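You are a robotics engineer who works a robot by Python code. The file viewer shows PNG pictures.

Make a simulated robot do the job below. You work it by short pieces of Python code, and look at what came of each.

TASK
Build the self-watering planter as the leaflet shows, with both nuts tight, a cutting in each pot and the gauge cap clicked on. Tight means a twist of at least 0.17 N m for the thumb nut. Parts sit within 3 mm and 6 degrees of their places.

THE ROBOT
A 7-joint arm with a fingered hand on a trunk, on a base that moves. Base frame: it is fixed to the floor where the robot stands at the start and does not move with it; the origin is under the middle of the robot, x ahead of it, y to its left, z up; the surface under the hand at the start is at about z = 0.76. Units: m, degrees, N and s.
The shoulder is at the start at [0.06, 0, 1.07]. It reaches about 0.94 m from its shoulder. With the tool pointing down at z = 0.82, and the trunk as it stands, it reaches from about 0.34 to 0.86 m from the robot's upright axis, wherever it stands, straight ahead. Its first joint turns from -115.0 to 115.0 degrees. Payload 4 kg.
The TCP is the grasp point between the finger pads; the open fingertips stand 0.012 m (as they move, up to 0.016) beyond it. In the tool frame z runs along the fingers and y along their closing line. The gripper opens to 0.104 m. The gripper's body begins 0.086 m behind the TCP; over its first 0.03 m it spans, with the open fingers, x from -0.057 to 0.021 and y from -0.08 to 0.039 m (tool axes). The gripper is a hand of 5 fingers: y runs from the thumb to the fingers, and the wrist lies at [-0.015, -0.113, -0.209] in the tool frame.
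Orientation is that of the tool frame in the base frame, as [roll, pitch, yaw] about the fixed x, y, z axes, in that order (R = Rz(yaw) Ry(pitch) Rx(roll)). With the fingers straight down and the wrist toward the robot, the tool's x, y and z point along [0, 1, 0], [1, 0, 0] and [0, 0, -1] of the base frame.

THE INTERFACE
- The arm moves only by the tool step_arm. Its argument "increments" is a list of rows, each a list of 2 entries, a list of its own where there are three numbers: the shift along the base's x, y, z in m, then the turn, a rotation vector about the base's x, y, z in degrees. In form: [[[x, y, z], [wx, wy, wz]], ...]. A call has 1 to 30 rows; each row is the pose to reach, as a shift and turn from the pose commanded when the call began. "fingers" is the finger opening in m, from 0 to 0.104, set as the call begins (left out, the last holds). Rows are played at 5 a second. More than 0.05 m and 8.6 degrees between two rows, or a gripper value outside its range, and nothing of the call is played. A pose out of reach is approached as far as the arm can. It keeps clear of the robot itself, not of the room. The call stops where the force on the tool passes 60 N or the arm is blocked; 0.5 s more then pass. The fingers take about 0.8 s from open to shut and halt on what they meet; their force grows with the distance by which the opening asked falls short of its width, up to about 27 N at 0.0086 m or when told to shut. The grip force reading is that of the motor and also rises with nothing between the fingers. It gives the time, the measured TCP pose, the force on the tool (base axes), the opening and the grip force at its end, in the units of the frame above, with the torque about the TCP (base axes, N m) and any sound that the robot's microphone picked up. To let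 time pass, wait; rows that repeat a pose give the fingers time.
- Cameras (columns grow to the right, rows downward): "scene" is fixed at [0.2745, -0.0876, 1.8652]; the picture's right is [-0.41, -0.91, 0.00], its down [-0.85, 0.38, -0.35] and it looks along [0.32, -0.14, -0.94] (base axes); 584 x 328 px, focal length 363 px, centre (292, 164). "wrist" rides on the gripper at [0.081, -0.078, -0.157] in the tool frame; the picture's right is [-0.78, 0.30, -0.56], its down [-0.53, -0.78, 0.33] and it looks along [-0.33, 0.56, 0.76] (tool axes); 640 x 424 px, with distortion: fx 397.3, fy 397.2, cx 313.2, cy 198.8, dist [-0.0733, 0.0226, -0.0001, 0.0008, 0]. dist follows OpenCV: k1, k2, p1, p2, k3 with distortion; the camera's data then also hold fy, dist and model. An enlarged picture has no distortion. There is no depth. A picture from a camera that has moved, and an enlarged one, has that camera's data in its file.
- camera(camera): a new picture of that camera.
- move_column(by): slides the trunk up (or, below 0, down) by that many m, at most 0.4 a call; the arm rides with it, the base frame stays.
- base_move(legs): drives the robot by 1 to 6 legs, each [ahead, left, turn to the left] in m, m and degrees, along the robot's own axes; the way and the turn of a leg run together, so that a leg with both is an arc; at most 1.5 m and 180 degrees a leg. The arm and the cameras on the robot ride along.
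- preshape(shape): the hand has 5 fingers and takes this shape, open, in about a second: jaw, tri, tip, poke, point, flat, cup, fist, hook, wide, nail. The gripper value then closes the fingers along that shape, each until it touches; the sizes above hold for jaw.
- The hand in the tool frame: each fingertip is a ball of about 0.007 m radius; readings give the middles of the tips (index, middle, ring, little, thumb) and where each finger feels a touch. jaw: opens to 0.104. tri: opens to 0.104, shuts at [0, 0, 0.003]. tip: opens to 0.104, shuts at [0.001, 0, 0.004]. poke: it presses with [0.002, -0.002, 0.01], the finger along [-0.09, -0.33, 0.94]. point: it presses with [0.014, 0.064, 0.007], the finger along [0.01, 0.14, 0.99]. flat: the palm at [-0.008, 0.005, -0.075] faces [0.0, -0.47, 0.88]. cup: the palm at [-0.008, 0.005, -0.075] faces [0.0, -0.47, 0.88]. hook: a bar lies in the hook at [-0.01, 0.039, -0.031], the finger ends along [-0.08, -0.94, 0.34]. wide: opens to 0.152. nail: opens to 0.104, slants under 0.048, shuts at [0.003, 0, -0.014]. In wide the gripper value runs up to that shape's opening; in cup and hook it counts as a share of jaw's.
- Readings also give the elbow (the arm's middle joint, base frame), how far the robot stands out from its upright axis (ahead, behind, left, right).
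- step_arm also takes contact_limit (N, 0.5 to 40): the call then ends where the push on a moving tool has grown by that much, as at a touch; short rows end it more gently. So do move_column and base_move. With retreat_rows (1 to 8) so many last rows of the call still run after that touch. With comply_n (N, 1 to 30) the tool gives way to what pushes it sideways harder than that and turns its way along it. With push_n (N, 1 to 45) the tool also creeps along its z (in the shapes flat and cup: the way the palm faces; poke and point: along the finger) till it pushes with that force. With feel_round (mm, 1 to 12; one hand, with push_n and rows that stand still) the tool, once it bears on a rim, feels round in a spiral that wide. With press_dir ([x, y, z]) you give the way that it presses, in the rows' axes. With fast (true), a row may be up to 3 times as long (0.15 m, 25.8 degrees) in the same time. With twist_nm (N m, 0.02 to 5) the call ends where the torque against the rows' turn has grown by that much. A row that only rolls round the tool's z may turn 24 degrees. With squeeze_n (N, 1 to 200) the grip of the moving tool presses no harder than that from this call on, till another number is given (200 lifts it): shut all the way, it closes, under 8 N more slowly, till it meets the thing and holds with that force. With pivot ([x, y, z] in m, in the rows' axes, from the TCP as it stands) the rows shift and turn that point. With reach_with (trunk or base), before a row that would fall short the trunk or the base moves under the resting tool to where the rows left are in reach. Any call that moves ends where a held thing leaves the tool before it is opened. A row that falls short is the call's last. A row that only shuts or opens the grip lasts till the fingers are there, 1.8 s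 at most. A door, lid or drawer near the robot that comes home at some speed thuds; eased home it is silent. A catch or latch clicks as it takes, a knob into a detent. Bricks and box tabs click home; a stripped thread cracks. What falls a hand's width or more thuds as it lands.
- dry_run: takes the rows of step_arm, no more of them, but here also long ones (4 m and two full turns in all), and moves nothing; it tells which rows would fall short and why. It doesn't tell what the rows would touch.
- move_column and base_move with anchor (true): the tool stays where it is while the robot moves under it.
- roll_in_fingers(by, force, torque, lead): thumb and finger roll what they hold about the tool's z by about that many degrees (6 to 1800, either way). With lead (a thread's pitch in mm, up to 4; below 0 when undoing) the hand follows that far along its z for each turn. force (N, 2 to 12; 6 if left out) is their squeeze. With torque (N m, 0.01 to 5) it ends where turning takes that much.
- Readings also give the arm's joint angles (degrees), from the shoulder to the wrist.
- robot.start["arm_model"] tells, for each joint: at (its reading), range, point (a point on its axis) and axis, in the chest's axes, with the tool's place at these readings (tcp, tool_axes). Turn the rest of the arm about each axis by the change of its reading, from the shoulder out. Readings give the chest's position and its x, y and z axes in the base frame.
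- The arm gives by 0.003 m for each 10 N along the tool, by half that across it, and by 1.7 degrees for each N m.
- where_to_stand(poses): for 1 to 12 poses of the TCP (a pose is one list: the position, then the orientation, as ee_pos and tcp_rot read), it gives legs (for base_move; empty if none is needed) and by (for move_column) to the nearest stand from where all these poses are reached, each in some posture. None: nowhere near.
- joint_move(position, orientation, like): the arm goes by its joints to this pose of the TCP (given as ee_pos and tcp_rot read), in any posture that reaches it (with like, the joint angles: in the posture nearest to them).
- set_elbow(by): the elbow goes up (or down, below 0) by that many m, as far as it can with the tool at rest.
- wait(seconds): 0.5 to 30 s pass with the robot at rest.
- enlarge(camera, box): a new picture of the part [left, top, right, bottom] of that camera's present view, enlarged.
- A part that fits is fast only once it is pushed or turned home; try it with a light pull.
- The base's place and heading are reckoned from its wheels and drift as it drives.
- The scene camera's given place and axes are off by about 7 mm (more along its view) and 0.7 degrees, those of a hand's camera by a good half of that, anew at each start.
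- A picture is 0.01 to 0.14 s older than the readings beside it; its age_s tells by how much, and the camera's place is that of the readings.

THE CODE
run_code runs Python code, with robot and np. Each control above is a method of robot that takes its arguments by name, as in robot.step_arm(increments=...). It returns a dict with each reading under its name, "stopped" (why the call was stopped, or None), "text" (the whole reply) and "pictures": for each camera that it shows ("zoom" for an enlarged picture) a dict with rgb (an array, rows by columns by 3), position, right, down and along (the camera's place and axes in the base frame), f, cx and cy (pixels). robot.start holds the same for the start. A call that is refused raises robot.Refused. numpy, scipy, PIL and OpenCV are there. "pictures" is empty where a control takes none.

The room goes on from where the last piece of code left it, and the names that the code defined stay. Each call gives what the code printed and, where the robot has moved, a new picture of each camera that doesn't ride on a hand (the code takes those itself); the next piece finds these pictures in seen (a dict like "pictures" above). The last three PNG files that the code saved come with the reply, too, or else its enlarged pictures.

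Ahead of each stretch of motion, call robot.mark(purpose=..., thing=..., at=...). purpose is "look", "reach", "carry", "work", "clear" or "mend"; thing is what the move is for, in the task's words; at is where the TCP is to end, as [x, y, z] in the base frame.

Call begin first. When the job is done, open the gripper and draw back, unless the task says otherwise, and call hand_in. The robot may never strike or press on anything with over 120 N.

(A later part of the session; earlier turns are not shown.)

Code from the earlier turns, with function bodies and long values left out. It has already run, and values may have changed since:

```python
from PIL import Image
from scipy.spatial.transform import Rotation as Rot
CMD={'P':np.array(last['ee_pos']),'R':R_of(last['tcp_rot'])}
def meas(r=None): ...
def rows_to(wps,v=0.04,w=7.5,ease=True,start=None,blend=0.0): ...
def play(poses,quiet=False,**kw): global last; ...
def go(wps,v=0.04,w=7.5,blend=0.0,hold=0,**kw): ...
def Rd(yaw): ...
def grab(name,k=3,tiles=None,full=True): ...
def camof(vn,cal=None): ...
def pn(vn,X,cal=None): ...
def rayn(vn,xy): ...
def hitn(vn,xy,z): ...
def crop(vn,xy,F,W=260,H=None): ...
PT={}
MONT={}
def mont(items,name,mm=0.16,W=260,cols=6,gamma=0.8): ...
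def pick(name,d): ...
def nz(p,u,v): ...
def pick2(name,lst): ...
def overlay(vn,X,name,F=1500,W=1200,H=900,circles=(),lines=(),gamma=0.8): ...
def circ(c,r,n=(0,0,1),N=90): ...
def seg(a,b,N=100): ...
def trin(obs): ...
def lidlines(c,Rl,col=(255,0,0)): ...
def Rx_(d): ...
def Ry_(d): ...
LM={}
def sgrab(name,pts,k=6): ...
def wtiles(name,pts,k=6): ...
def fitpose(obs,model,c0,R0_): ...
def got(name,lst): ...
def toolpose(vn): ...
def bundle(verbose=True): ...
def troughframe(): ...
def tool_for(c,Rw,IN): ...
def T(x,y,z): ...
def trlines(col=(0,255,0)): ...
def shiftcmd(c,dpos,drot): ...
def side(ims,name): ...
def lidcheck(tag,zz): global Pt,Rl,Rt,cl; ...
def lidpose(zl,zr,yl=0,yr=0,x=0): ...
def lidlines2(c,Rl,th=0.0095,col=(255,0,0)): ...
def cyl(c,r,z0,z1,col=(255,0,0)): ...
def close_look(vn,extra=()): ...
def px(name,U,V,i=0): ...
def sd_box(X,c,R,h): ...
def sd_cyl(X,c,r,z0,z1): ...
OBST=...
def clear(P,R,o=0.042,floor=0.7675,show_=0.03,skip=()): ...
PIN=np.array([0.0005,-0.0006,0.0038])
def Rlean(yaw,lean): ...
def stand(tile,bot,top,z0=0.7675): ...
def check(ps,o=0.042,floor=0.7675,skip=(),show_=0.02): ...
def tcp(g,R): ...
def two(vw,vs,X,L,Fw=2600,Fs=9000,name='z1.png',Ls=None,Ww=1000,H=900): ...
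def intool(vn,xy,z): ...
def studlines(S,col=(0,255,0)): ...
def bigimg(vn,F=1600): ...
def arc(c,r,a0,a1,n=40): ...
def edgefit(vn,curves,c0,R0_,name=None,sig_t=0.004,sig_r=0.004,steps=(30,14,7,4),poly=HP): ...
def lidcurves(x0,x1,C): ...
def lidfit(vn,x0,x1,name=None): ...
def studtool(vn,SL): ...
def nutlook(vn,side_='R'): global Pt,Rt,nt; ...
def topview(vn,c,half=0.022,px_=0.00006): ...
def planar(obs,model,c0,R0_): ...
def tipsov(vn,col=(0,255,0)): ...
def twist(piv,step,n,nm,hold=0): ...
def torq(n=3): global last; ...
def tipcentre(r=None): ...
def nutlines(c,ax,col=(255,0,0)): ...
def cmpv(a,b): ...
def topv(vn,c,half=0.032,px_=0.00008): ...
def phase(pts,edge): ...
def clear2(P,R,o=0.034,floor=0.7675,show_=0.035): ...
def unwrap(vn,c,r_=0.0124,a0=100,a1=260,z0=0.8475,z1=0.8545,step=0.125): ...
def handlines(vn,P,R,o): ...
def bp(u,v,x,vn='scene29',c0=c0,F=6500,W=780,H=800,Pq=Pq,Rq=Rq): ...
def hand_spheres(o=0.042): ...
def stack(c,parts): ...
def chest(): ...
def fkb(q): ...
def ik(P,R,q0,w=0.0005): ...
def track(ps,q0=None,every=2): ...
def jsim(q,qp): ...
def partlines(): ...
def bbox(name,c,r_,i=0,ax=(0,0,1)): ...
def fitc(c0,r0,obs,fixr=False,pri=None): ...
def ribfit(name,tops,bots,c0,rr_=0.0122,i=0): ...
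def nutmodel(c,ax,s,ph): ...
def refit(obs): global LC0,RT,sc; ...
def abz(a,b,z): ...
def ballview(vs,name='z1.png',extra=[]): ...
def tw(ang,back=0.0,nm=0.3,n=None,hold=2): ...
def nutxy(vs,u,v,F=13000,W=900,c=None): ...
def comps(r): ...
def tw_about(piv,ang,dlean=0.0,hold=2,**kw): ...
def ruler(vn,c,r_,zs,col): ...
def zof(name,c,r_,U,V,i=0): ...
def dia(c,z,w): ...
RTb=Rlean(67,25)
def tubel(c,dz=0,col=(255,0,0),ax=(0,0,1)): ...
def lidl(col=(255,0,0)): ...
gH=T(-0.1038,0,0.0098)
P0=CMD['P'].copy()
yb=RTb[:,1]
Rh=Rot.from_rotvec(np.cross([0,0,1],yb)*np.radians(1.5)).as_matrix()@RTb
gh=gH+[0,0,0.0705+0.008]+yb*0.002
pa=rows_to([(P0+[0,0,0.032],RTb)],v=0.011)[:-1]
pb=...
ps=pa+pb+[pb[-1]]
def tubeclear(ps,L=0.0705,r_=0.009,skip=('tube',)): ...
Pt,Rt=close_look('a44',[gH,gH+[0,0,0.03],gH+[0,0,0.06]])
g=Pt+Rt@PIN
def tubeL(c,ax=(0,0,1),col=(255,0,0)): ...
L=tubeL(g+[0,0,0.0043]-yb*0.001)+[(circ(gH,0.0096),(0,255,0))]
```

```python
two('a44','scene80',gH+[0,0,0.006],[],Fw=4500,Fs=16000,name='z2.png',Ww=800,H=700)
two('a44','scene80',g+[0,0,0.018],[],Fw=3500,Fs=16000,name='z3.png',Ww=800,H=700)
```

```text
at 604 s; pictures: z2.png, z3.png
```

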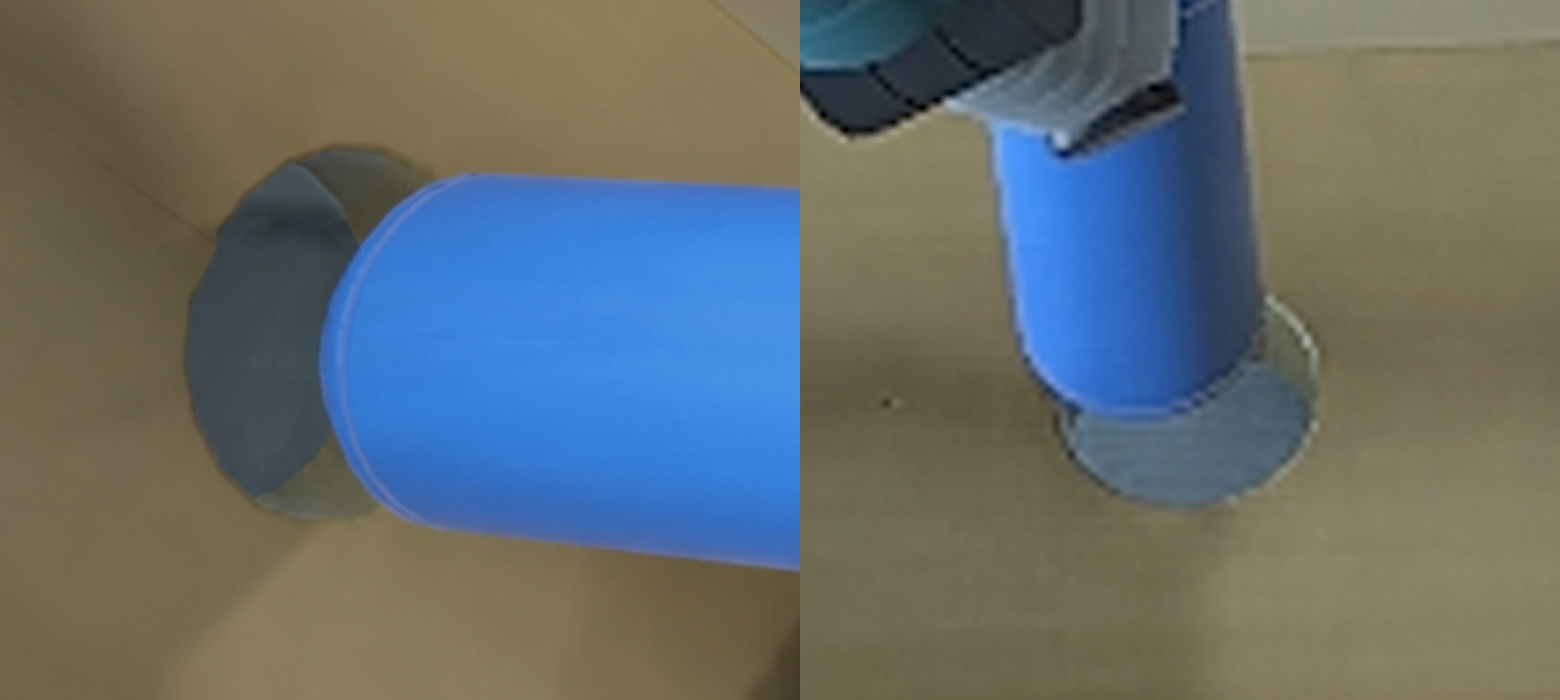

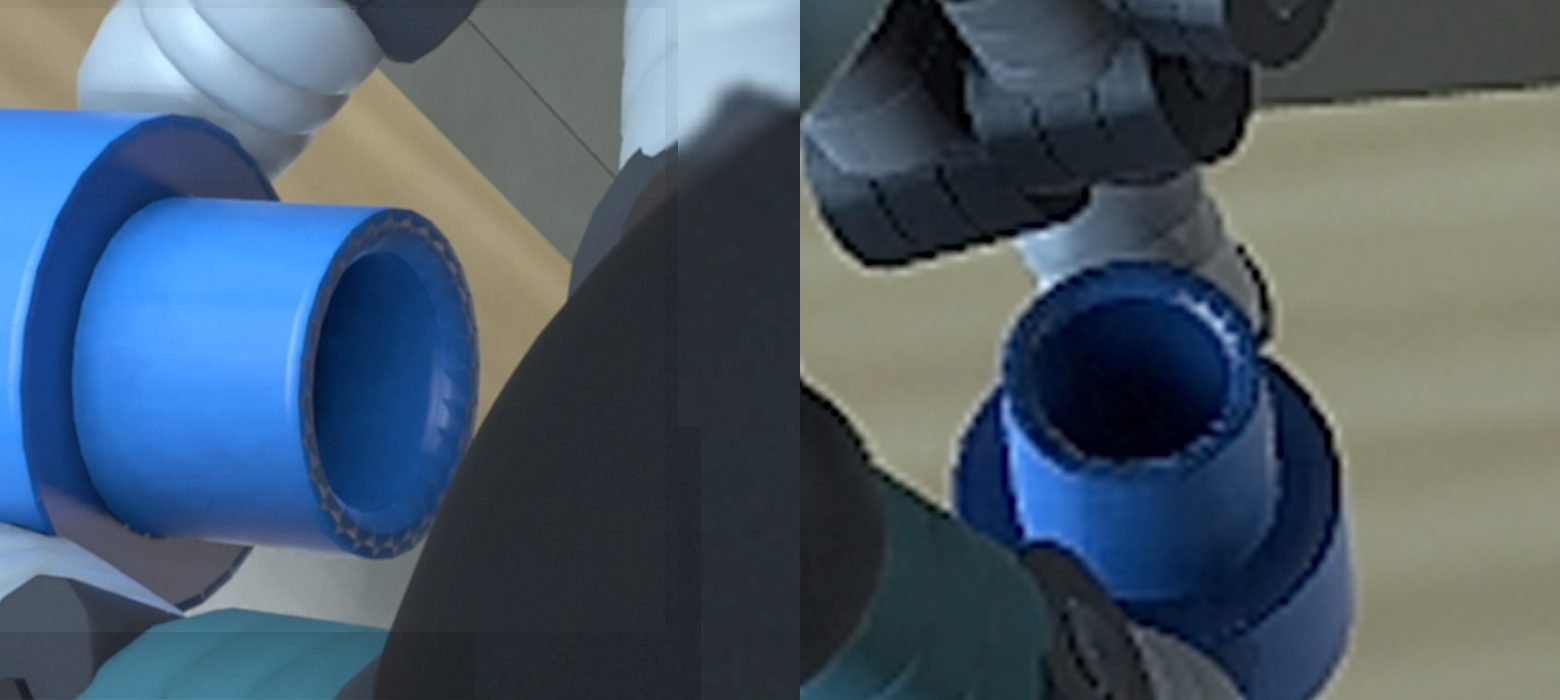

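```python
n=np.nan
xf=fitc(gH+[0,0,0.01],0.009,[('z2.png',0,(341,n,174,526)),('z2.png',1,(1017,1264,n,411))])
xh=fitc(gH,0.0096,[('z2.png',0,(185,n,145,520)),('z2.png',1,(1055,1320,n,507))])
xt=fitc(g+[0,0,0.018],0.0088,[('z3.png',0,(300,479,208,558)),('z3.png',1,(1003,1258,261,473))])
ax=(xt-xf)[:3]; print('len',np.linalg.norm(ax),'tilt deg',np.degrees(ax[:2]/ax[2]),'foot-hole',(xf-xh)[:3]*1000)
```

```text
[ 0.8893 -0.2523  0.8562  0.0089] res mm [-0.4  0.  -0.   0.3  0.2 -0.   0.  -0.5 -0. ]
[ 0.89   -0.2552  0.8416  0.0098] res mm [-0.4  0.   0.1  0.2  0.1  0.1  0.  -0.5  0. ]
[ 0.8884 -0.2522  0.94    0.0087] res mm [ 0.2  0.1 -0.  -0.3  0.  -0.   0.1  0.4 -0. ]
len 0.08383134461129743 tilt deg [-0.6414  0.0946] foot-hole [-0.7009  2.8884 14.616 ]
at 604 s; pictures: none, as the robot has not moved
```

```python
P1,R1=shiftcmd(xf[:3],np.array([0.0007,-0.0029,-0.009]),[0.09,0.6,0])
r=go([(P1,R1)],v=0.005,hold=1,contact_limit=2)
Pt,Rt=close_look('a45',[gH,gH+[0,0,0.03],gH+[0,0,0.06]]); sgrab('scene81',[gH+[0,0,0.03]])
print(Pt-CMD['P'])
two('a45','scene81',gH+[0,0,0.006],[],Fw=4500,Fs=16000,name='z2.png',Ww=800,H=700)
```

```text
time_s=605.1 | stopped=None | ee_pos=[0.8928, -0.2566, 0.9143] | tcp_rot=[-177.8, 25.1, 67.4] | contact_force=[0.0, 0.3, -0.2] | wrist_torque=[0.01, 0.0, 0.01] | grip_width=0.0218 | grip_force=7.7 | joint angles=[-19.3, 54.6, -22.2, 67.0, -21.2, 31.2, 22.0] {'touch': [[0.0004, 0.0112, 0.0039], None, None, None, [0.0002, -0.0156, 0.003]], "joints allow a turn about the tool's z of": [80.0, -80.0]}
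[-0.0008  0.0015  0.0004]
at 605 s; pictures: scene, z2.png
```

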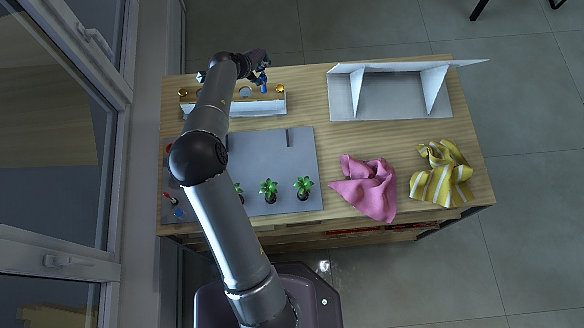

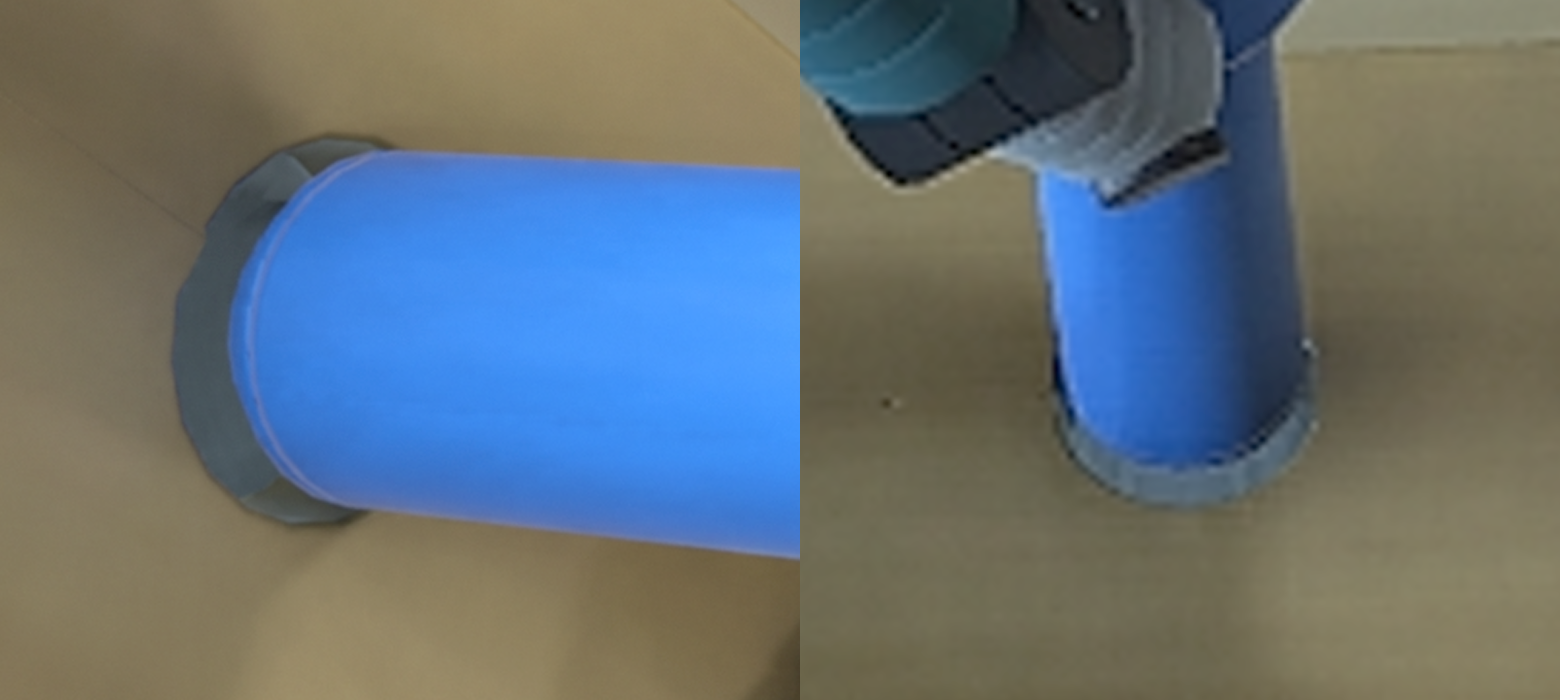

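```python
P0=CMD['P'].copy(); R1=CMD['R'].copy()
dz=[0.003,0.006,0.009,0.013,0.018,0.023,0.028,0.033,0.038,0.043,0.048,0.053,0.057,0.060,0.062,0.0635,0.0645]
r=play([(P0-[0,0,d],R1) for d in dz],contact_limit=2)
print('went',P0[2]-meas()[0][2])
Pt,Rt=close_look('a46',[gH]); sgrab('scene82',[gH+[0,0,0.0]])
two('a46','scene82',gH+[0,0,0.01],tubeL(gH+[0,0,0.0132]),Fw=2600,Fs=12000)
```

```text
time_s=609.0 | stopped=stopped in row 17: the force on the tool changed by as much as was asked; the commanded pose now lies on the row's line, as far along as the tool got | ee_pos=[0.8931, -0.2565, 0.8558] | tcp_rot=[-177.8, 25.1, 67.4] | contact_force=[0.6, -0.3, 1.1] | wrist_torque=[-0.05, 0.03, 0.01] | grip_width=0.023 | grip_force=7.8 | joint angles=[-20.4, 60.8, -24.2, 67.3, -21.3, 25.9, 26.3] {'touch': [[0.0006, 0.0122, 0.004], None, None, None, [-0.0018, -0.0152, 0.0029]], "joints allow a turn about the tool's z of": [80.0, -80.0], 'stopped in row 17': "the force on the tool changed by as much as was asked; the commanded pose now lies on the row's line, as far along as the tool got"}
went 0.05896097318861049
at 609 s; pictures: scene, z1.png
```

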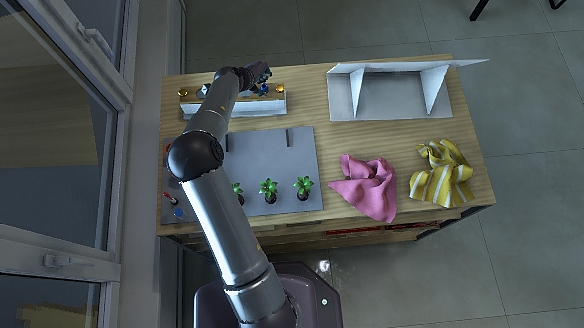

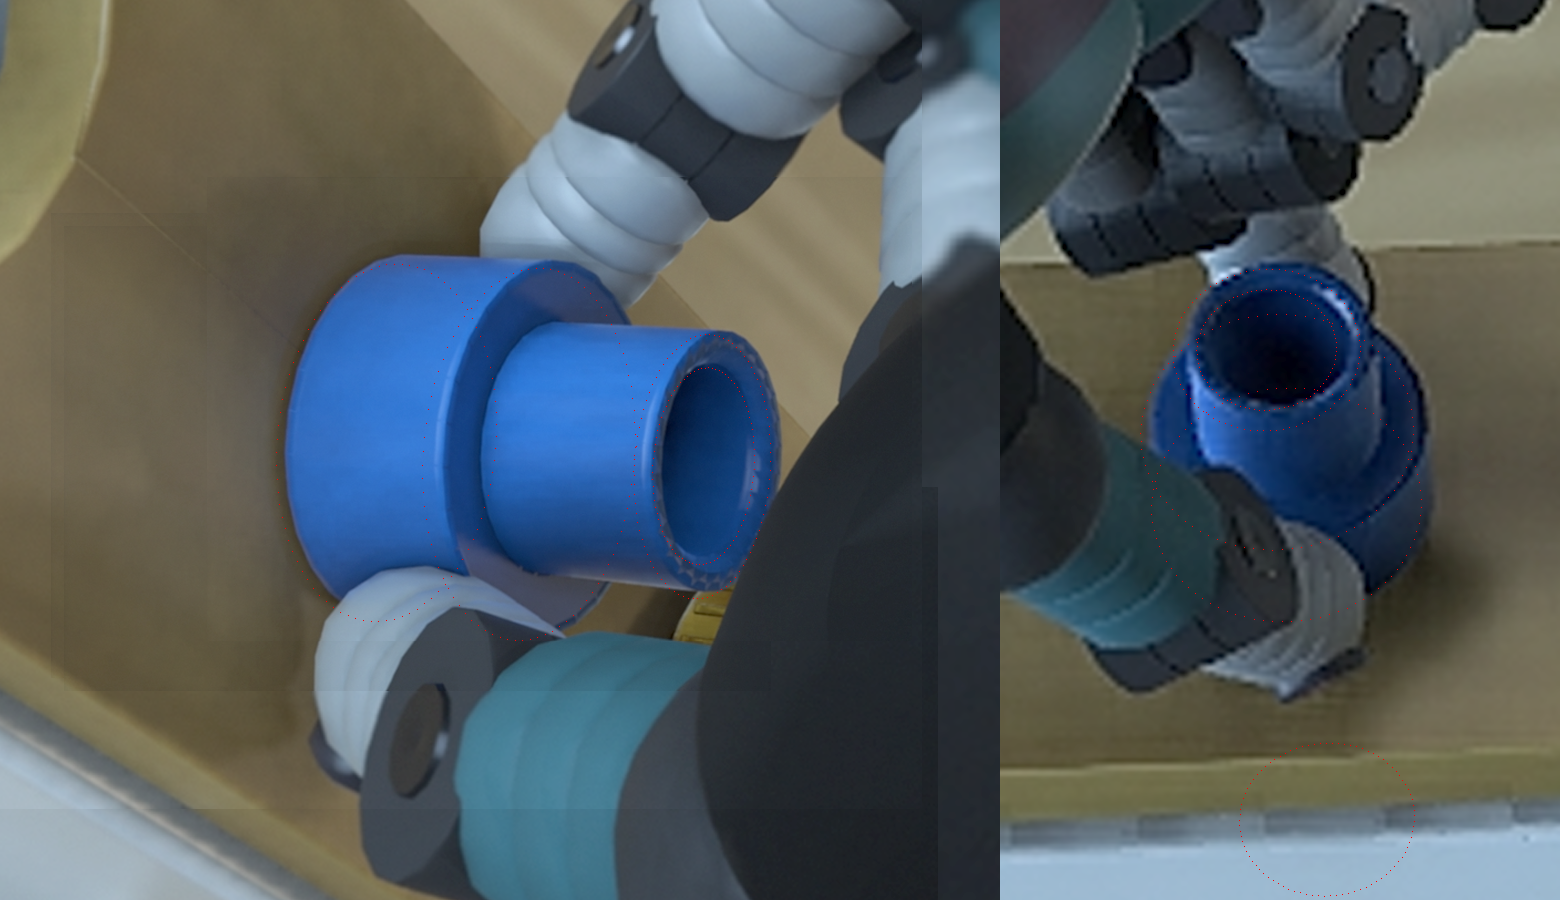

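```python
P0=CMD['P'].copy(); R1=CMD['R'].copy()
robot.mark(purpose='work',thing='gauge tube',at=(P0-[0,0,0.002]).tolist())
r=play([(P0-[0,0,d],R1) for d in (0.001,0.002,0.003,0.003)],contact_limit=3.5)
print('went',P0[2]-meas()[0][2])
Pt,Rt=close_look('a47',[gH]); sgrab('scene83',[gH+[0,0,0.0]])
two('a47','scene83',gH+[0,0,0.01],tubeL(gH+[0,0,0.0132]),Fw=2600,Fs=12000)
```

```text
time_s=610.4 | stopped=stopped in row 4: the force on the tool changed by as much as was asked; the commanded pose now lies on the row's line, as far along as the tool got | ee_pos=[0.893, -0.2564, 0.8558] | tcp_rot=[-177.8, 25.1, 67.4] | contact_force=[-0.1, -0.9, 0.9] | wrist_torque=[-0.01, -0.03, -0.02] | grip_width=0.0228 | grip_force=7.8 | joint angles=[-20.4, 60.8, -24.2, 67.3, -21.3, 25.9, 26.3] {'touch': [[0.0008, 0.0122, 0.0052], None, None, None, [0.0, -0.0153, 0.0029]], "joints allow a turn about the tool's z of": [80.0, -80.0], 'stopped in row 4': "the force on the tool changed by as much as was asked; the commanded pose now lies on the row's line, as far along as the tool got"}
went 0.0
at 610 s; pictures: scene, z1.png
```

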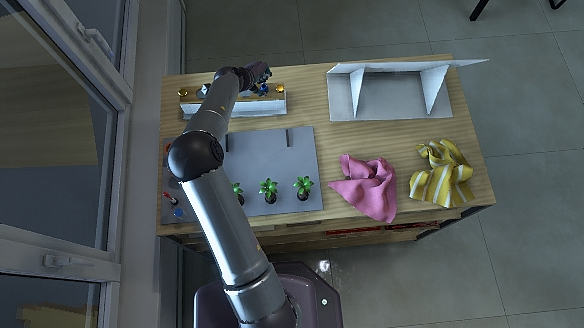

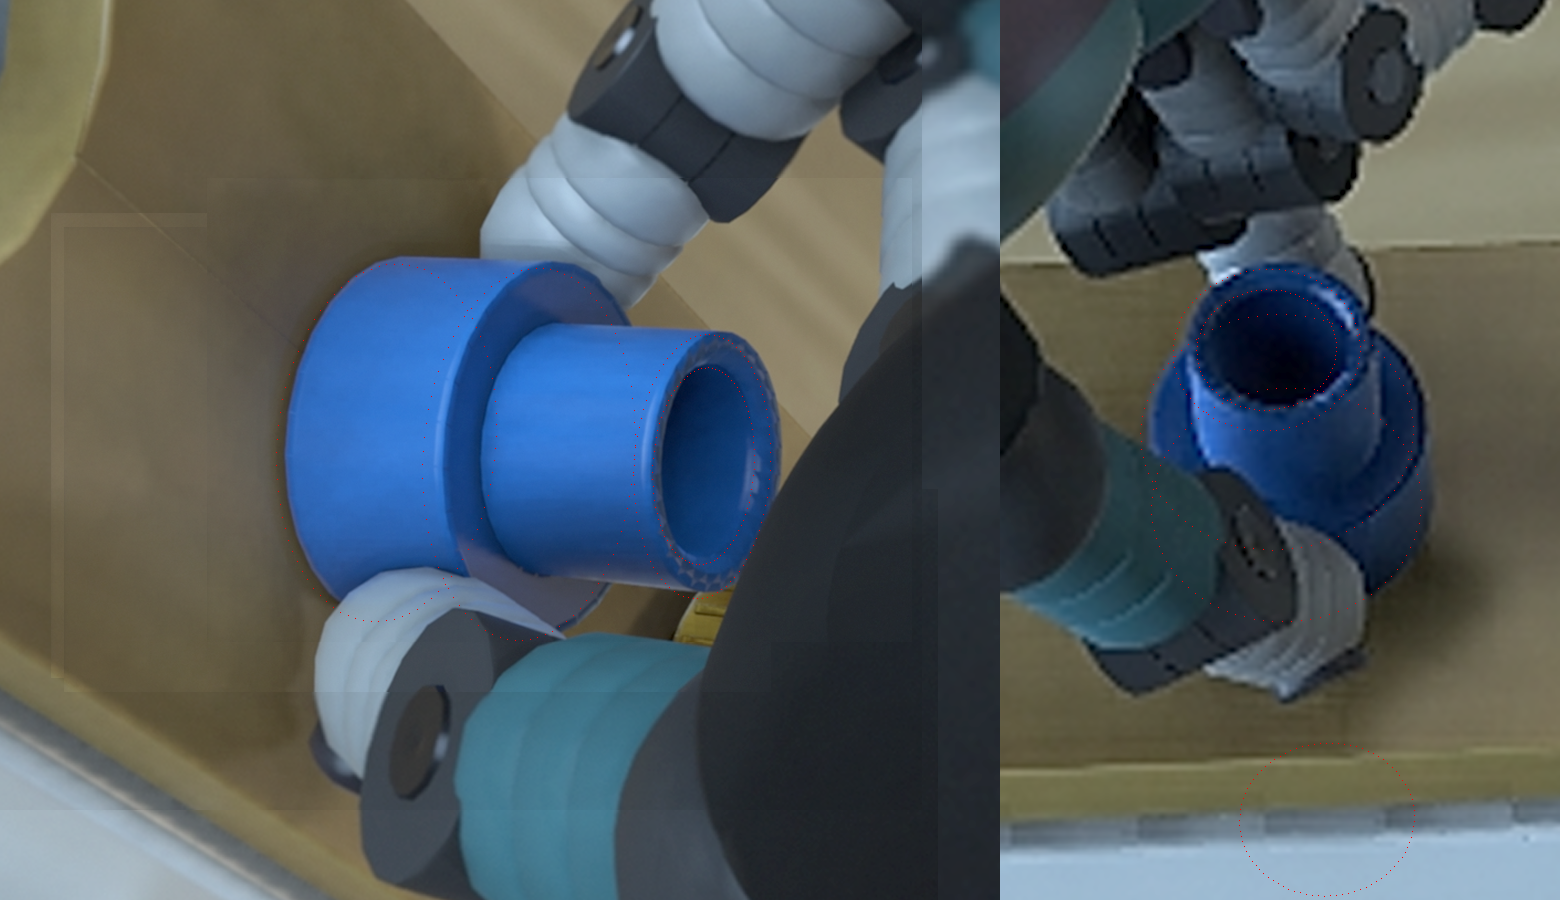

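```python
sgrab('scene84',[PT['float'],PT['cap'],PT['pot1'],PT['pot3']])
def floatL(c,ax=(0,0,1),col=(255,0,0)):
    ax=np.array(ax,float)
    return [(circ(c+ax*(z-0.867),r_,ax),col) for r_,z in ((0.006,0.864),(0.006,0.842),(0.0062,0.796),(0.0062,0.770))]
a=overlay('a42',PT['float']-[0,0,0.045],None,F=1500,W=1000,H=450,lines=floatL(PT['float']))
b=overlay('a43',PT['float']-[0,0,0.045],None,F=1200,W=1000,H=450,lines=floatL(PT['float']))
c=overlay('scene84',np.array([0.655,0.125,0.815]),None,F=8000,W=560,H=900,lines=floatL(PT['float'])+[(circ(PT['cap'],0.0128),(255,0,0))])
im=Image.new('RGB',(1560,900)); im.paste(a,(0,0)); im.paste(b,(0,450)); im.paste(c,(1000,0)); im.save('z1.png')
MONT['z1.png']=[('a42',None,pn('a42',PT['float']-[0,0,0.045]),1500,500,225),('a43',None,pn('a43',PT['float']-[0,0,0.045]),1200,500,675),('scene84',None,pn('scene84',np.array([0.655,0.125,0.815])),8000,1280,450)]
```

```text
at 610 s; pictures: z1.png
```

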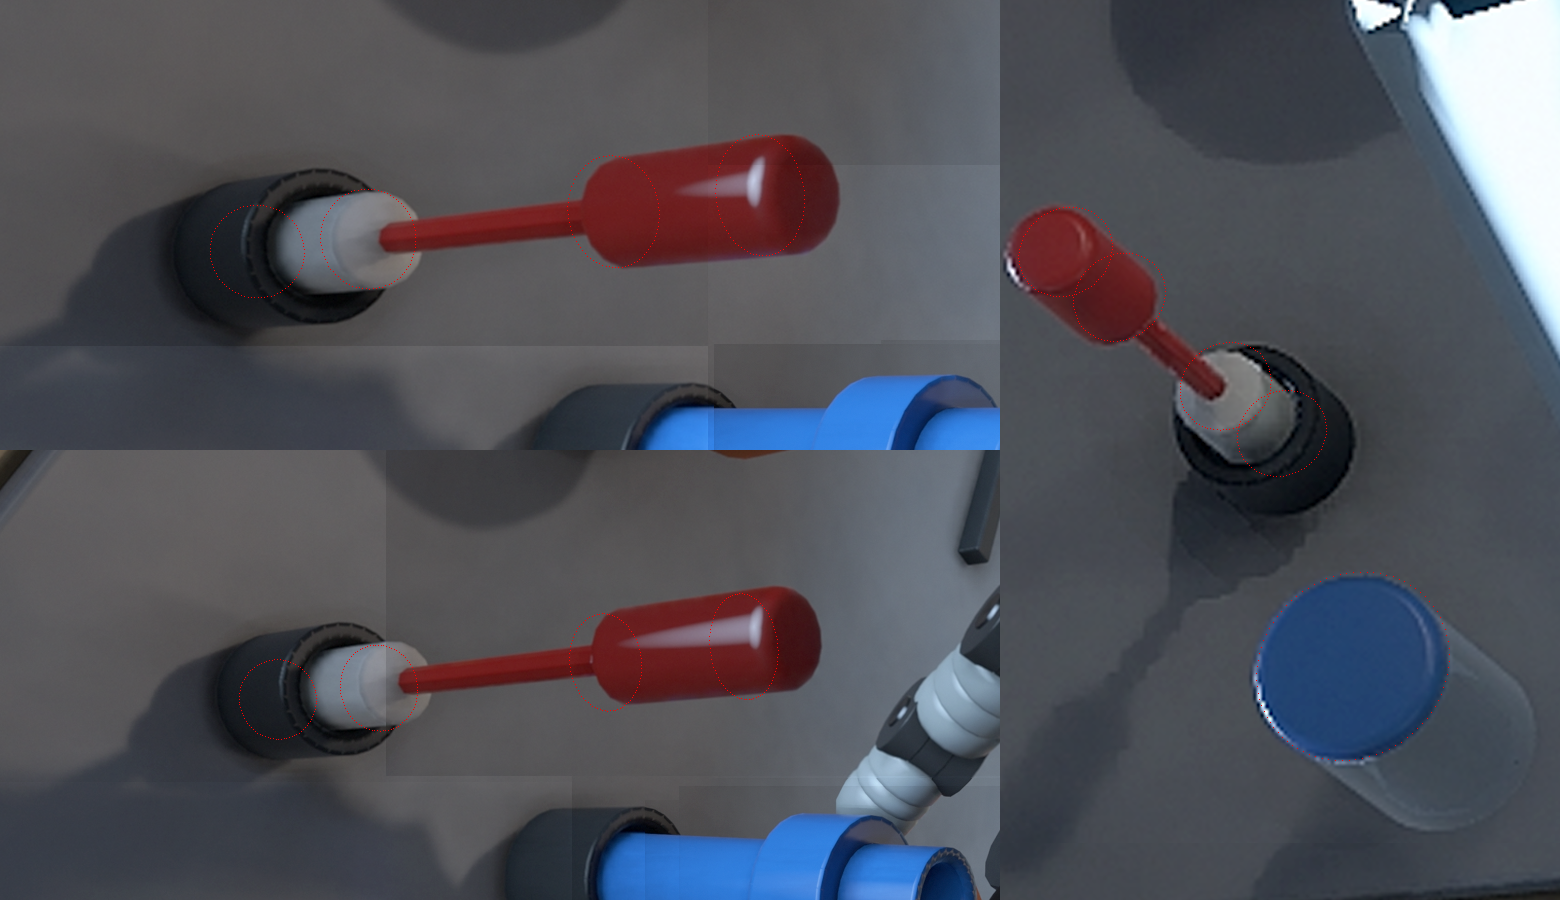

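```python
PIN2=np.array([0.0005,-0.0018,0.0038])
def tcp2(g,R): return np.array(g,float)-R@PIN2
OBST['tube']=stack(gH,[(0.01325,0.8417,0.856),(0.009,0.856,0.871)])
OBST['float']=stack(PT['float'],[(0.0105,0.767,0.785),(0.0062,0.767,0.80),(0.002,0.8,0.845),(0.006,0.845,0.870)])
gF=np.array([0.6736,0.133,0.8625]); RF=Rlean(67,25)
P0,R0=CMD['P'].copy(),CMD['R'].copy()
pa=[(P0,R0)]+rows_to([(P0+[0,0,0.04],R0)],v=0.014)
pb=rows_to([(P0+[-0.03,0.05,0.065],RF),(tcp2(gF+[0.018,-0.03,0.05],RF),RF),(tcp2(gF+[0,0,0.03],RF),RF),(tcp2(gF+[0,0,0.008],RF),RF)],v=0.034,start=pa[-1],blend=0.6)
pb+=[pb[-1]]
ps=pa+pb
print(len(ps)); track(ps,every=3)
print(check(ps[2:],o=0.038,show_=0.03))
for p,R in ps: print((p+R@PIN).round(3),clear(p,R,0.038))
```

```text
22
0 [-20.  61. -24.  67. -21.  26.  26.] dq 0.0 err 0 0 elbow [ 0.56 -0.02  1.25]
3 [-20.  57. -24.  67. -20.  29.  23.] dq 1.0 err 0 0 elbow [ 0.55 -0.02  1.27]
6 [-26.  51. -26.  77. -26.  27.  30.] dq 6.0 err 0 0 elbow [0.52 0.01 1.3 ]
9 [-38.  44. -27.  90. -37.  28.  47.] dq 6.0 err 0 0 elbow [0.48 0.05 1.33]
12 [-49.  39. -26.  98. -44.  33.  62.] dq 5.0 err 0 0 elbow [0.44 0.08 1.35]
15 [-59.  36. -22. 102. -47.  42.  73.] dq 3.0 err 0 0 elbow [0.41 0.11 1.36]
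18 [-68.  36. -17. 102. -46.  50.  82.] dq 3.0 err 0 0 elbow [0.39 0.13 1.36]
21 [-69.  41. -16. 102. -46.  49.  88.] dq 0.0 err 0 0 elbow [0.4  0.15 1.34]
{'trough': 23, 'tube': 6, 'float': 11}
[ 0.892 -0.257  0.852] {'trough': 3, 'tube': 2}
[ 0.892 -0.257  0.859] {'trough': 10, 'tube': 3}
[ 0.892 -0.257  0.872] {'trough': 23, 'tube': 6}
[ 0.892 -0.257  0.886] {'tube': 14}
[ 0.892 -0.257  0.892] {'tube': 19}
[ 0.884 -0.245  0.898] {'tube': 21}
[ 0.869 -0.219  0.911] {}
[ 0.854 -0.193  0.917] {}
[ 0.839 -0.165  0.917] {}
[ 0.824 -0.137  0.916] {}
[ 0.808 -0.109  0.916] {}
[ 0.793 -0.081  0.915] {}
[ 0.778 -0.053  0.915] {}
[ 0.762 -0.025  0.914] {}
[0.747 0.003 0.914] {}
[0.732 0.031 0.914] {}
[0.716 0.059 0.913] {}
[0.701 0.087 0.913] {}
[0.686 0.113 0.905] {'float': 29}
[0.676 0.131 0.885] {'float': 16}
[0.675 0.133 0.87 ] {'float': 11}
[0.675 0.133 0.87 ] {'float': 11}
at 610 s; pictures: none, as the robot has not moved
```

```python
pb=rows_to([(P0+[-0.03,0.05,0.065],RF),(tcp2(gF+[0.018,-0.03,0.05],RF),RF),(tcp2(gF+[0,0,0.03],RF),RF),(tcp2(gF+[0,0,0.0],RF),RF)],v=0.033,start=pa[-1],blend=0.6)
pb+=[pb[-1]]
print(check(pb,o=0.04,show_=0.03))
robot.mark(purpose='clear',thing='gauge tube',at=pa[-1][0].tolist())
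r=play([pa[0]]+pa,fingers=0.04)
if not r['stopped']:
    robot.mark(purpose='reach',thing='float',at=tcp2(gF,RF).tolist())
    r=play(pb)
Pt,Rt=close_look('a48',[gF,gF-[0,0,0.04],PT['cap']]); sgrab('scene85',[gF,gH])
def floatL(c,ax=(0,0,1),col=(255,255,0)):
    ax=np.array(ax,float)
    return [(circ(c+ax*(z-0.870),r_,ax),col) for r_,z in ((0.006,0.8675),(0.006,0.847),(0.0062,0.798),(0.0062,0.772))]
cF=np.array([0.6736,0.133,0.870])
two('a48','scene85',gF-[0,0,0.005],floatL(cF)+tipsov('a48'),Fw=2200,Fs=8000)
print(Pt+Rt@PIN2)
overlay('scene85',gH+[0,0,0.01],'z2.png',F=12000,W=800,H=600,lines=tubeL(gH+[0,0,0.0142]))
```

```text
{'tube': 22, 'float': 12}
time_s=612.6 | stopped=None | ee_pos=[0.8919, -0.2577, 0.8934] | tcp_rot=[-177.9, 25.0, 67.4] | contact_force=[0.3, 0.2, -0.7] | wrist_torque=[-0.01, -0.02, -0.01] | grip_width=0.0413 | grip_force=0.2 | joint angles=[-19.8, 56.6, -23.0, 67.4, -21.0, 29.2, 23.4] {"joints allow a turn about the tool's z of": [80.0, -80.0]}
time_s=616.3 | stopped=None | ee_pos=[0.6741, 0.132, 0.8647] | tcp_rot=[179.7, 25.1, 67.1] | contact_force=[-0.4, 0.0, 0.1] | wrist_torque=[0.02, -0.01, 0.01] | grip_width=0.0413 | grip_force=0.1 | joint angles=[-87.6, 49.2, -40.7, 102.1, -22.7, 39.8, 71.4] {"joints allow a turn about the tool's z of": [130.0, -230.0]}
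[0.6741 0.1317 0.8624]
at 616 s; pictures: scene, z1.png, z2.png
```

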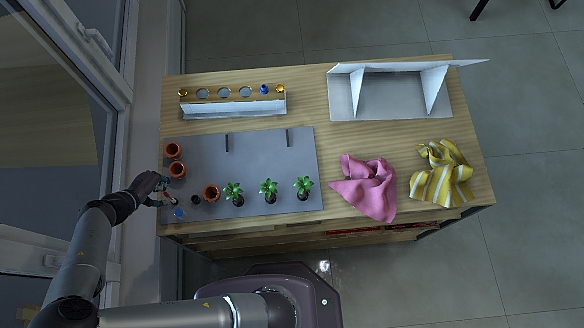

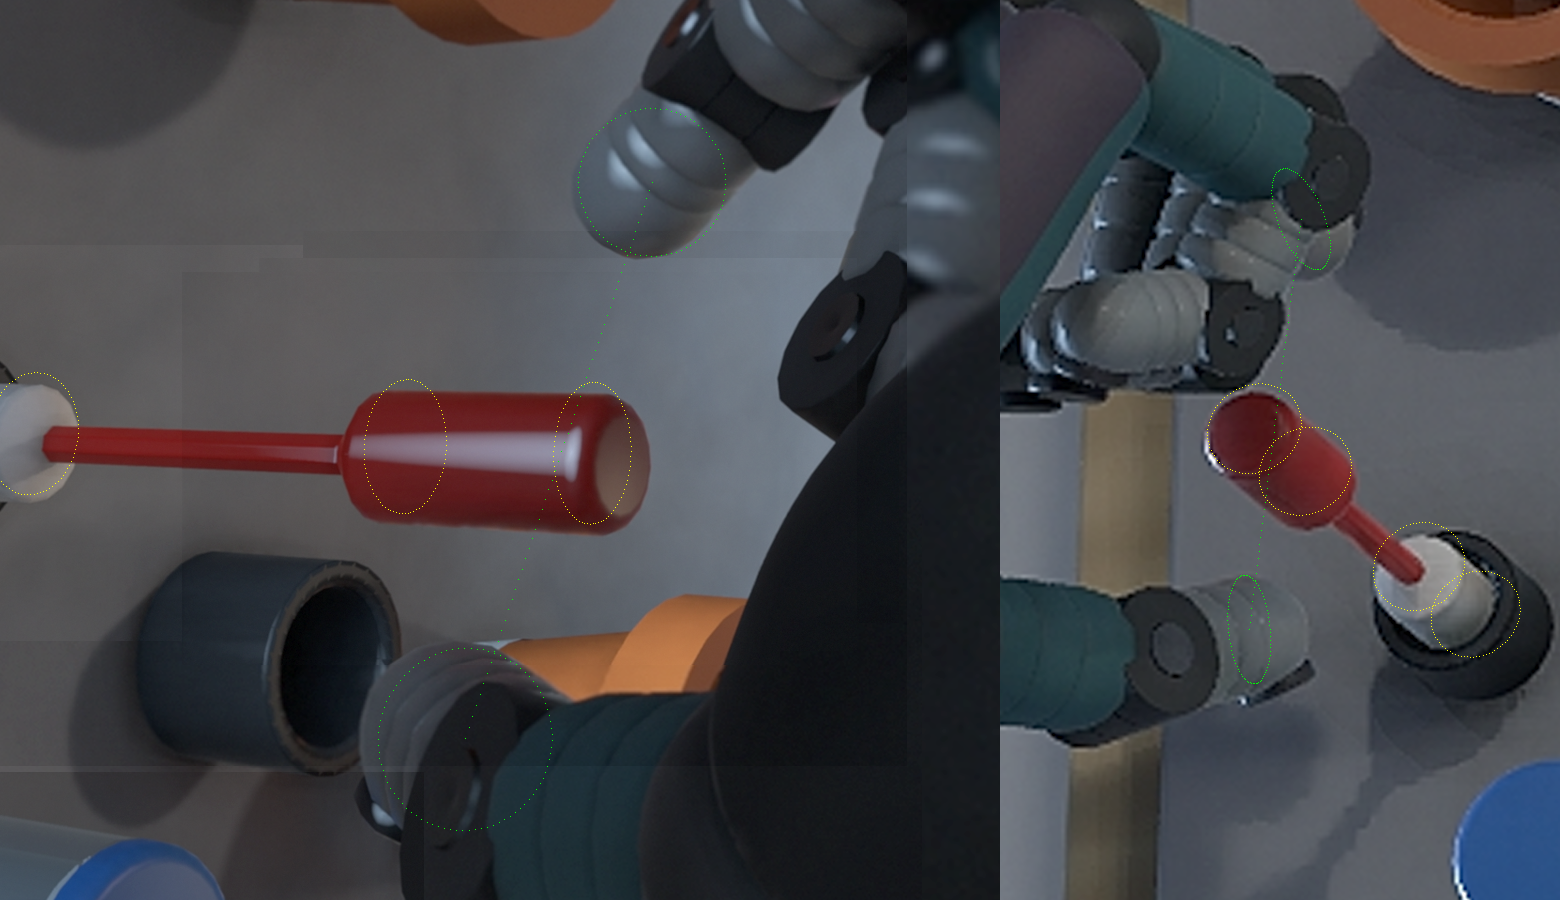

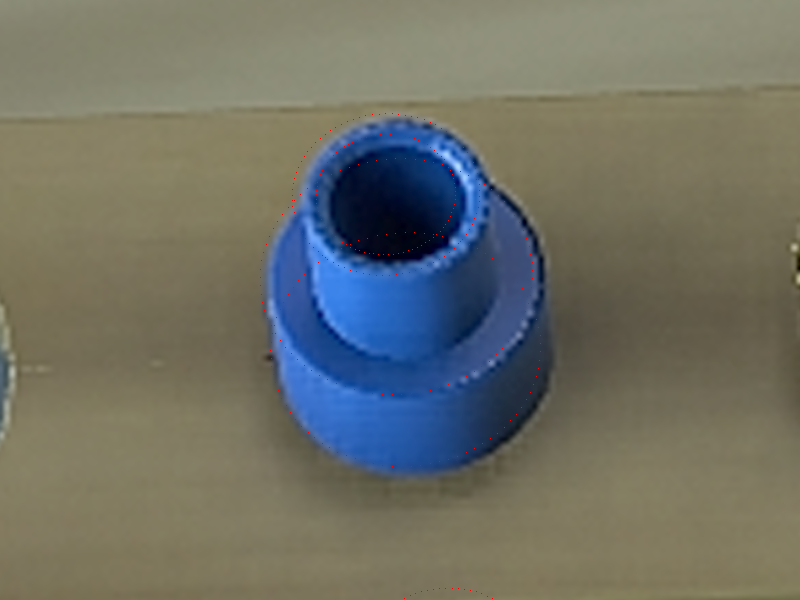

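```python
X,res=trin([px('z1.png',622,466,0),px('z1.png',1245,428,1)]); print('top face',X,res)
X2,res=trin([px('z1.png',48,444,0),px('z1.png',1415,574,1)]); print('stem root',X2,res)
g=Pt+Rt@PIN2
d=X-g; print('top - pinch: along y',d@Rt[:,1],'lateral',d@np.cross(Rt[:,1],[0,0,1]),'up',d[2], 'tilt',np.degrees((X-X2)[:2]/(X-X2)[2]))
print(Pt-CMD['P'], meas()[0]-CMD['P'])
```

```text
top face [0.6727 0.1334 0.8708] [0.18, 0.18]
stem root [0.6723 0.1333 0.8004] [0.33, 0.33]
top - pinch: along y -0.0018766167202028284 lateral -0.0010605670509199305 up 0.00847198046397235 tilt [0.3264 0.1062]
[ 0.0005 -0.0013 -0.0001] [-0.0016 -0.0014 -0.0015]
at 616 s; pictures: none, as the robot has not moved
```

```python
P1=CMD['P']+np.array([d[0],d[1],0])*0.85+[0,0,0.0005]
r=play([(P1,RF)],quiet=True)
r=play([(P1,RF)]*2,fingers=0,squeeze_n=7)
print(r['fingertips'])
Pt,Rt=close_look('a49',[gF,gF-[0,0,0.04],gF-[0,0,0.07]]); sgrab('scene86',[gF])
cF=X.copy()
two('a49','scene86',gF-[0,0,0.03],floatL(cF)+tipsov('a49'),Fw=1600,Fs=8000)
```

```text
time_s=619.5 | stopped=None | ee_pos=[0.675, 0.1325, 0.8649] | tcp_rot=[179.7, 25.0, 67.1] | contact_force=[0.0, 0.6, -0.3] | wrist_torque=[0.03, -0.01, -0.01] | grip_width=0.0086 | grip_force=7.2 | joint angles=[-88.0, 49.1, -40.7, 102.3, -22.7, 39.9, 71.6] {'mean force': [0.31, 0.01, 0.0], 'touch': [[0.0014, 0.0041, 0.0035], None, None, None, [-0.0005, -0.0087, 0.0027]], "joints allow a turn about the tool's z of": [130.0, -230.0]}
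[[0.0009, 0.0076, 0.0046], [-0.0082, -0.0034, -0.0555], [-0.0252, -0.0062, -0.0633], [-0.036, -0.0071, -0.0683], [0.0, -0.0144, 0.0029]]
at 619 s; pictures: scene, z1.png
```

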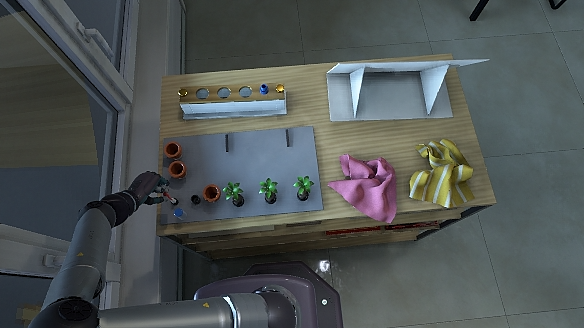

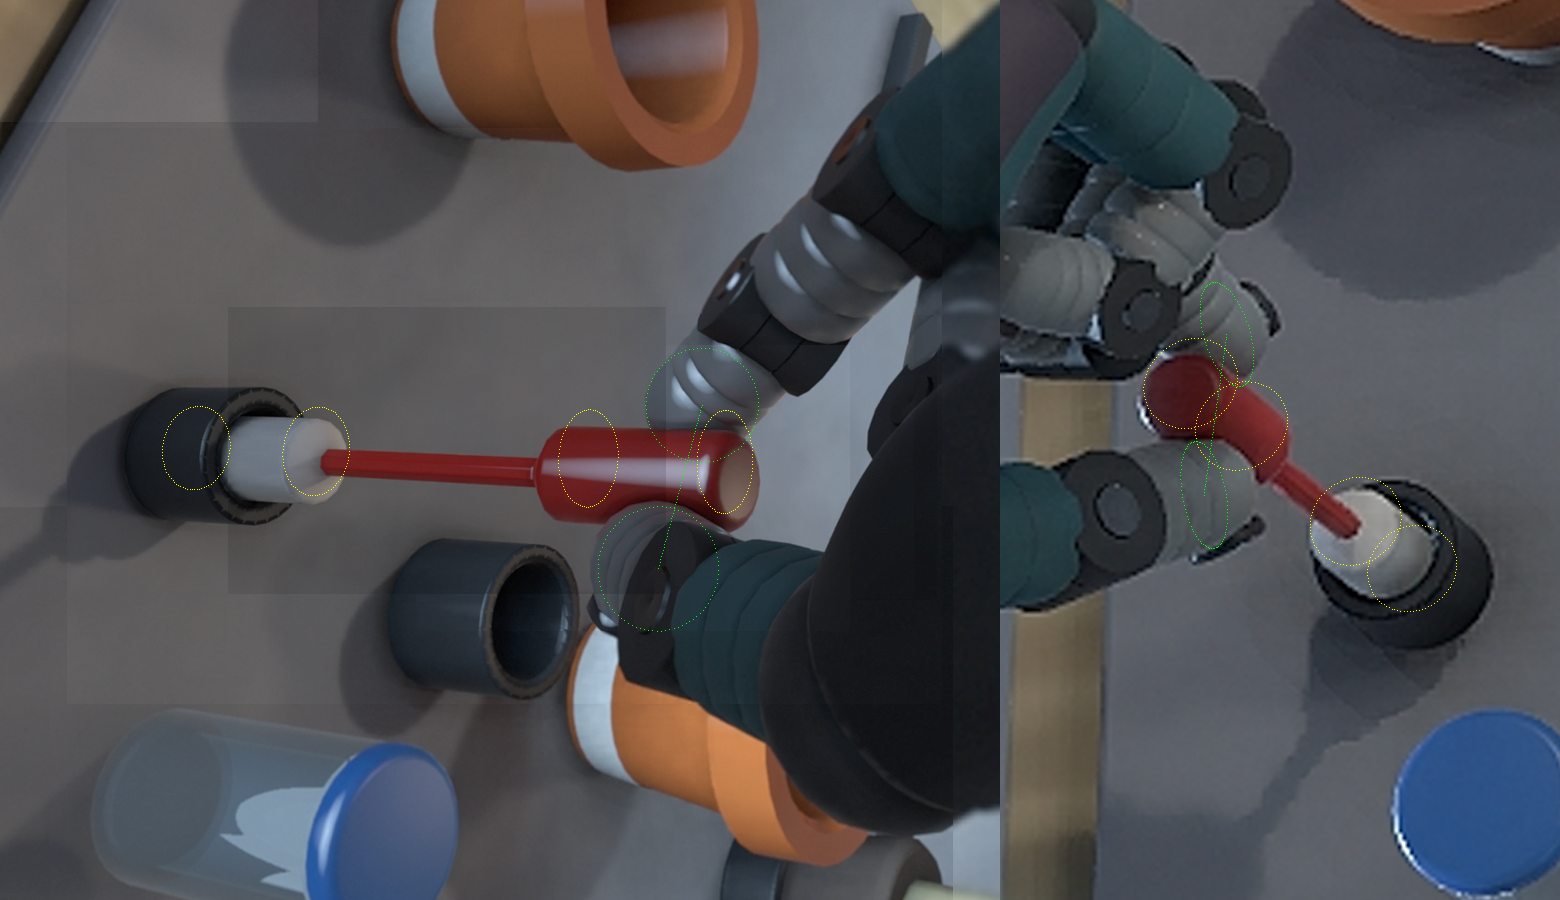

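```python
P0=CMD['P'].copy()
yb=RF[:,1]
Rh=Rot.from_rotvec(np.cross([0,0,1],yb)*np.radians(0.6)).as_matrix()@RF
top=gH+[0,0,0.029]
gh=top+[0,-0.0005,0.094+0.009]+yb*0.001
pa=rows_to([(P0+[0,0,0.03],RF)],v=0.011)[:-1]
pb=rows_to([(P0+[0,0,0.062],RF),(P0+[0.03,-0.055,0.10],RF),(tcp2(gh+[-0.02,0.035,0.02],Rh),Rh),(tcp2(gh+[0,0,0.012],Rh),Rh),(tcp2(gh,Rh),Rh)],v=0.028,start=pa[-1],blend=0.6)
ps=pa+pb+[pb[-1]]
print(len(ps)); track(ps,every=4)
c1_,c2_=check(ps,o=0.012,skip=('float',),show_=0.03),tubeclear(ps[:-3],L=0.095,r_=0.0062,skip=('float',))
print(c1_,c2_)
if min(list(c1_.values())+list(c2_.values())+[99])>=10:
    robot.mark(purpose='carry',thing='float',at=tcp2(top+[0,0,0.008],Rh).tolist())
    r=play(ps)
    Pt,Rt=close_look('a50',[top,top+[0,0,0.03],top+[0,0,0.06]]); sgrab('scene87',[top+[0,0,0.04]])
    g=Pt+Rt@PIN2; print(g)
    two('a50','scene87',top+[0,0,0.045],floatL(g+[0,0,0.0075])+tubeL(gH+[0,0,0.0142]),Fw=1500,Fs=8000)
    two('a50','scene87',top+[0,0,0.006],[],Fw=5000,Fs=16000,name='z2.png',Ww=800,H=700)
```

```text
24
0 [-88.  48. -41. 102. -22.  41.  71.] dq 1.0 err 0 0 elbow [0.35 0.22 1.31]
4 [-89.  41. -43. 101. -24.  47.  66.] dq 3.0 err 0 0 elbow [0.33 0.19 1.34]
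8 [-80.  37. -48. 101. -23.  42.  53.] dq 3.0 err 0 0 elbow [0.35 0.16 1.36]
12 [-66.  39. -49.  96. -16.  35.  37.] dq 4.0 err 0 0 elbow [0.4  0.14 1.35]
16 [-50.  43. -48.  86.  -5.  32.  19.] dq 5.0 err 0 0 elbow [0.46 0.1  1.33]
20 [-34.  51. -45.  70.   7.  35.   3.] dq 4.0 err 0 0 elbow [0.51 0.04 1.3 ]
23 [-30.  54. -44.  66.  10.  34.   0.] dq 0.0 err 0 0 elbow [0.53 0.03 1.28]
{} {'tube': 24}
time_s=624.7 | stopped=None | ee_pos=[0.8943, -0.2556, 0.9777] | tcp_rot=[-179.8, 24.9, 67.2] | contact_force=[0.5, 0.3, 0.3] | wrist_torque=[-0.01, 0.01, -0.01] | grip_width=0.0086 | grip_force=7.3 | joint angles=[-22.0, 49.5, -26.9, 67.0, -14.3, 33.9, 15.1] {'touch': [[0.001, 0.0041, 0.0046], None, None, None, [-0.0007, -0.0086, 0.0033]], "joints allow a turn about the tool's z of": [80.0, -80.0]}
[ 0.8922 -0.2554  0.973 ]
at 625 s; pictures: scene, z1.png, z2.png
```

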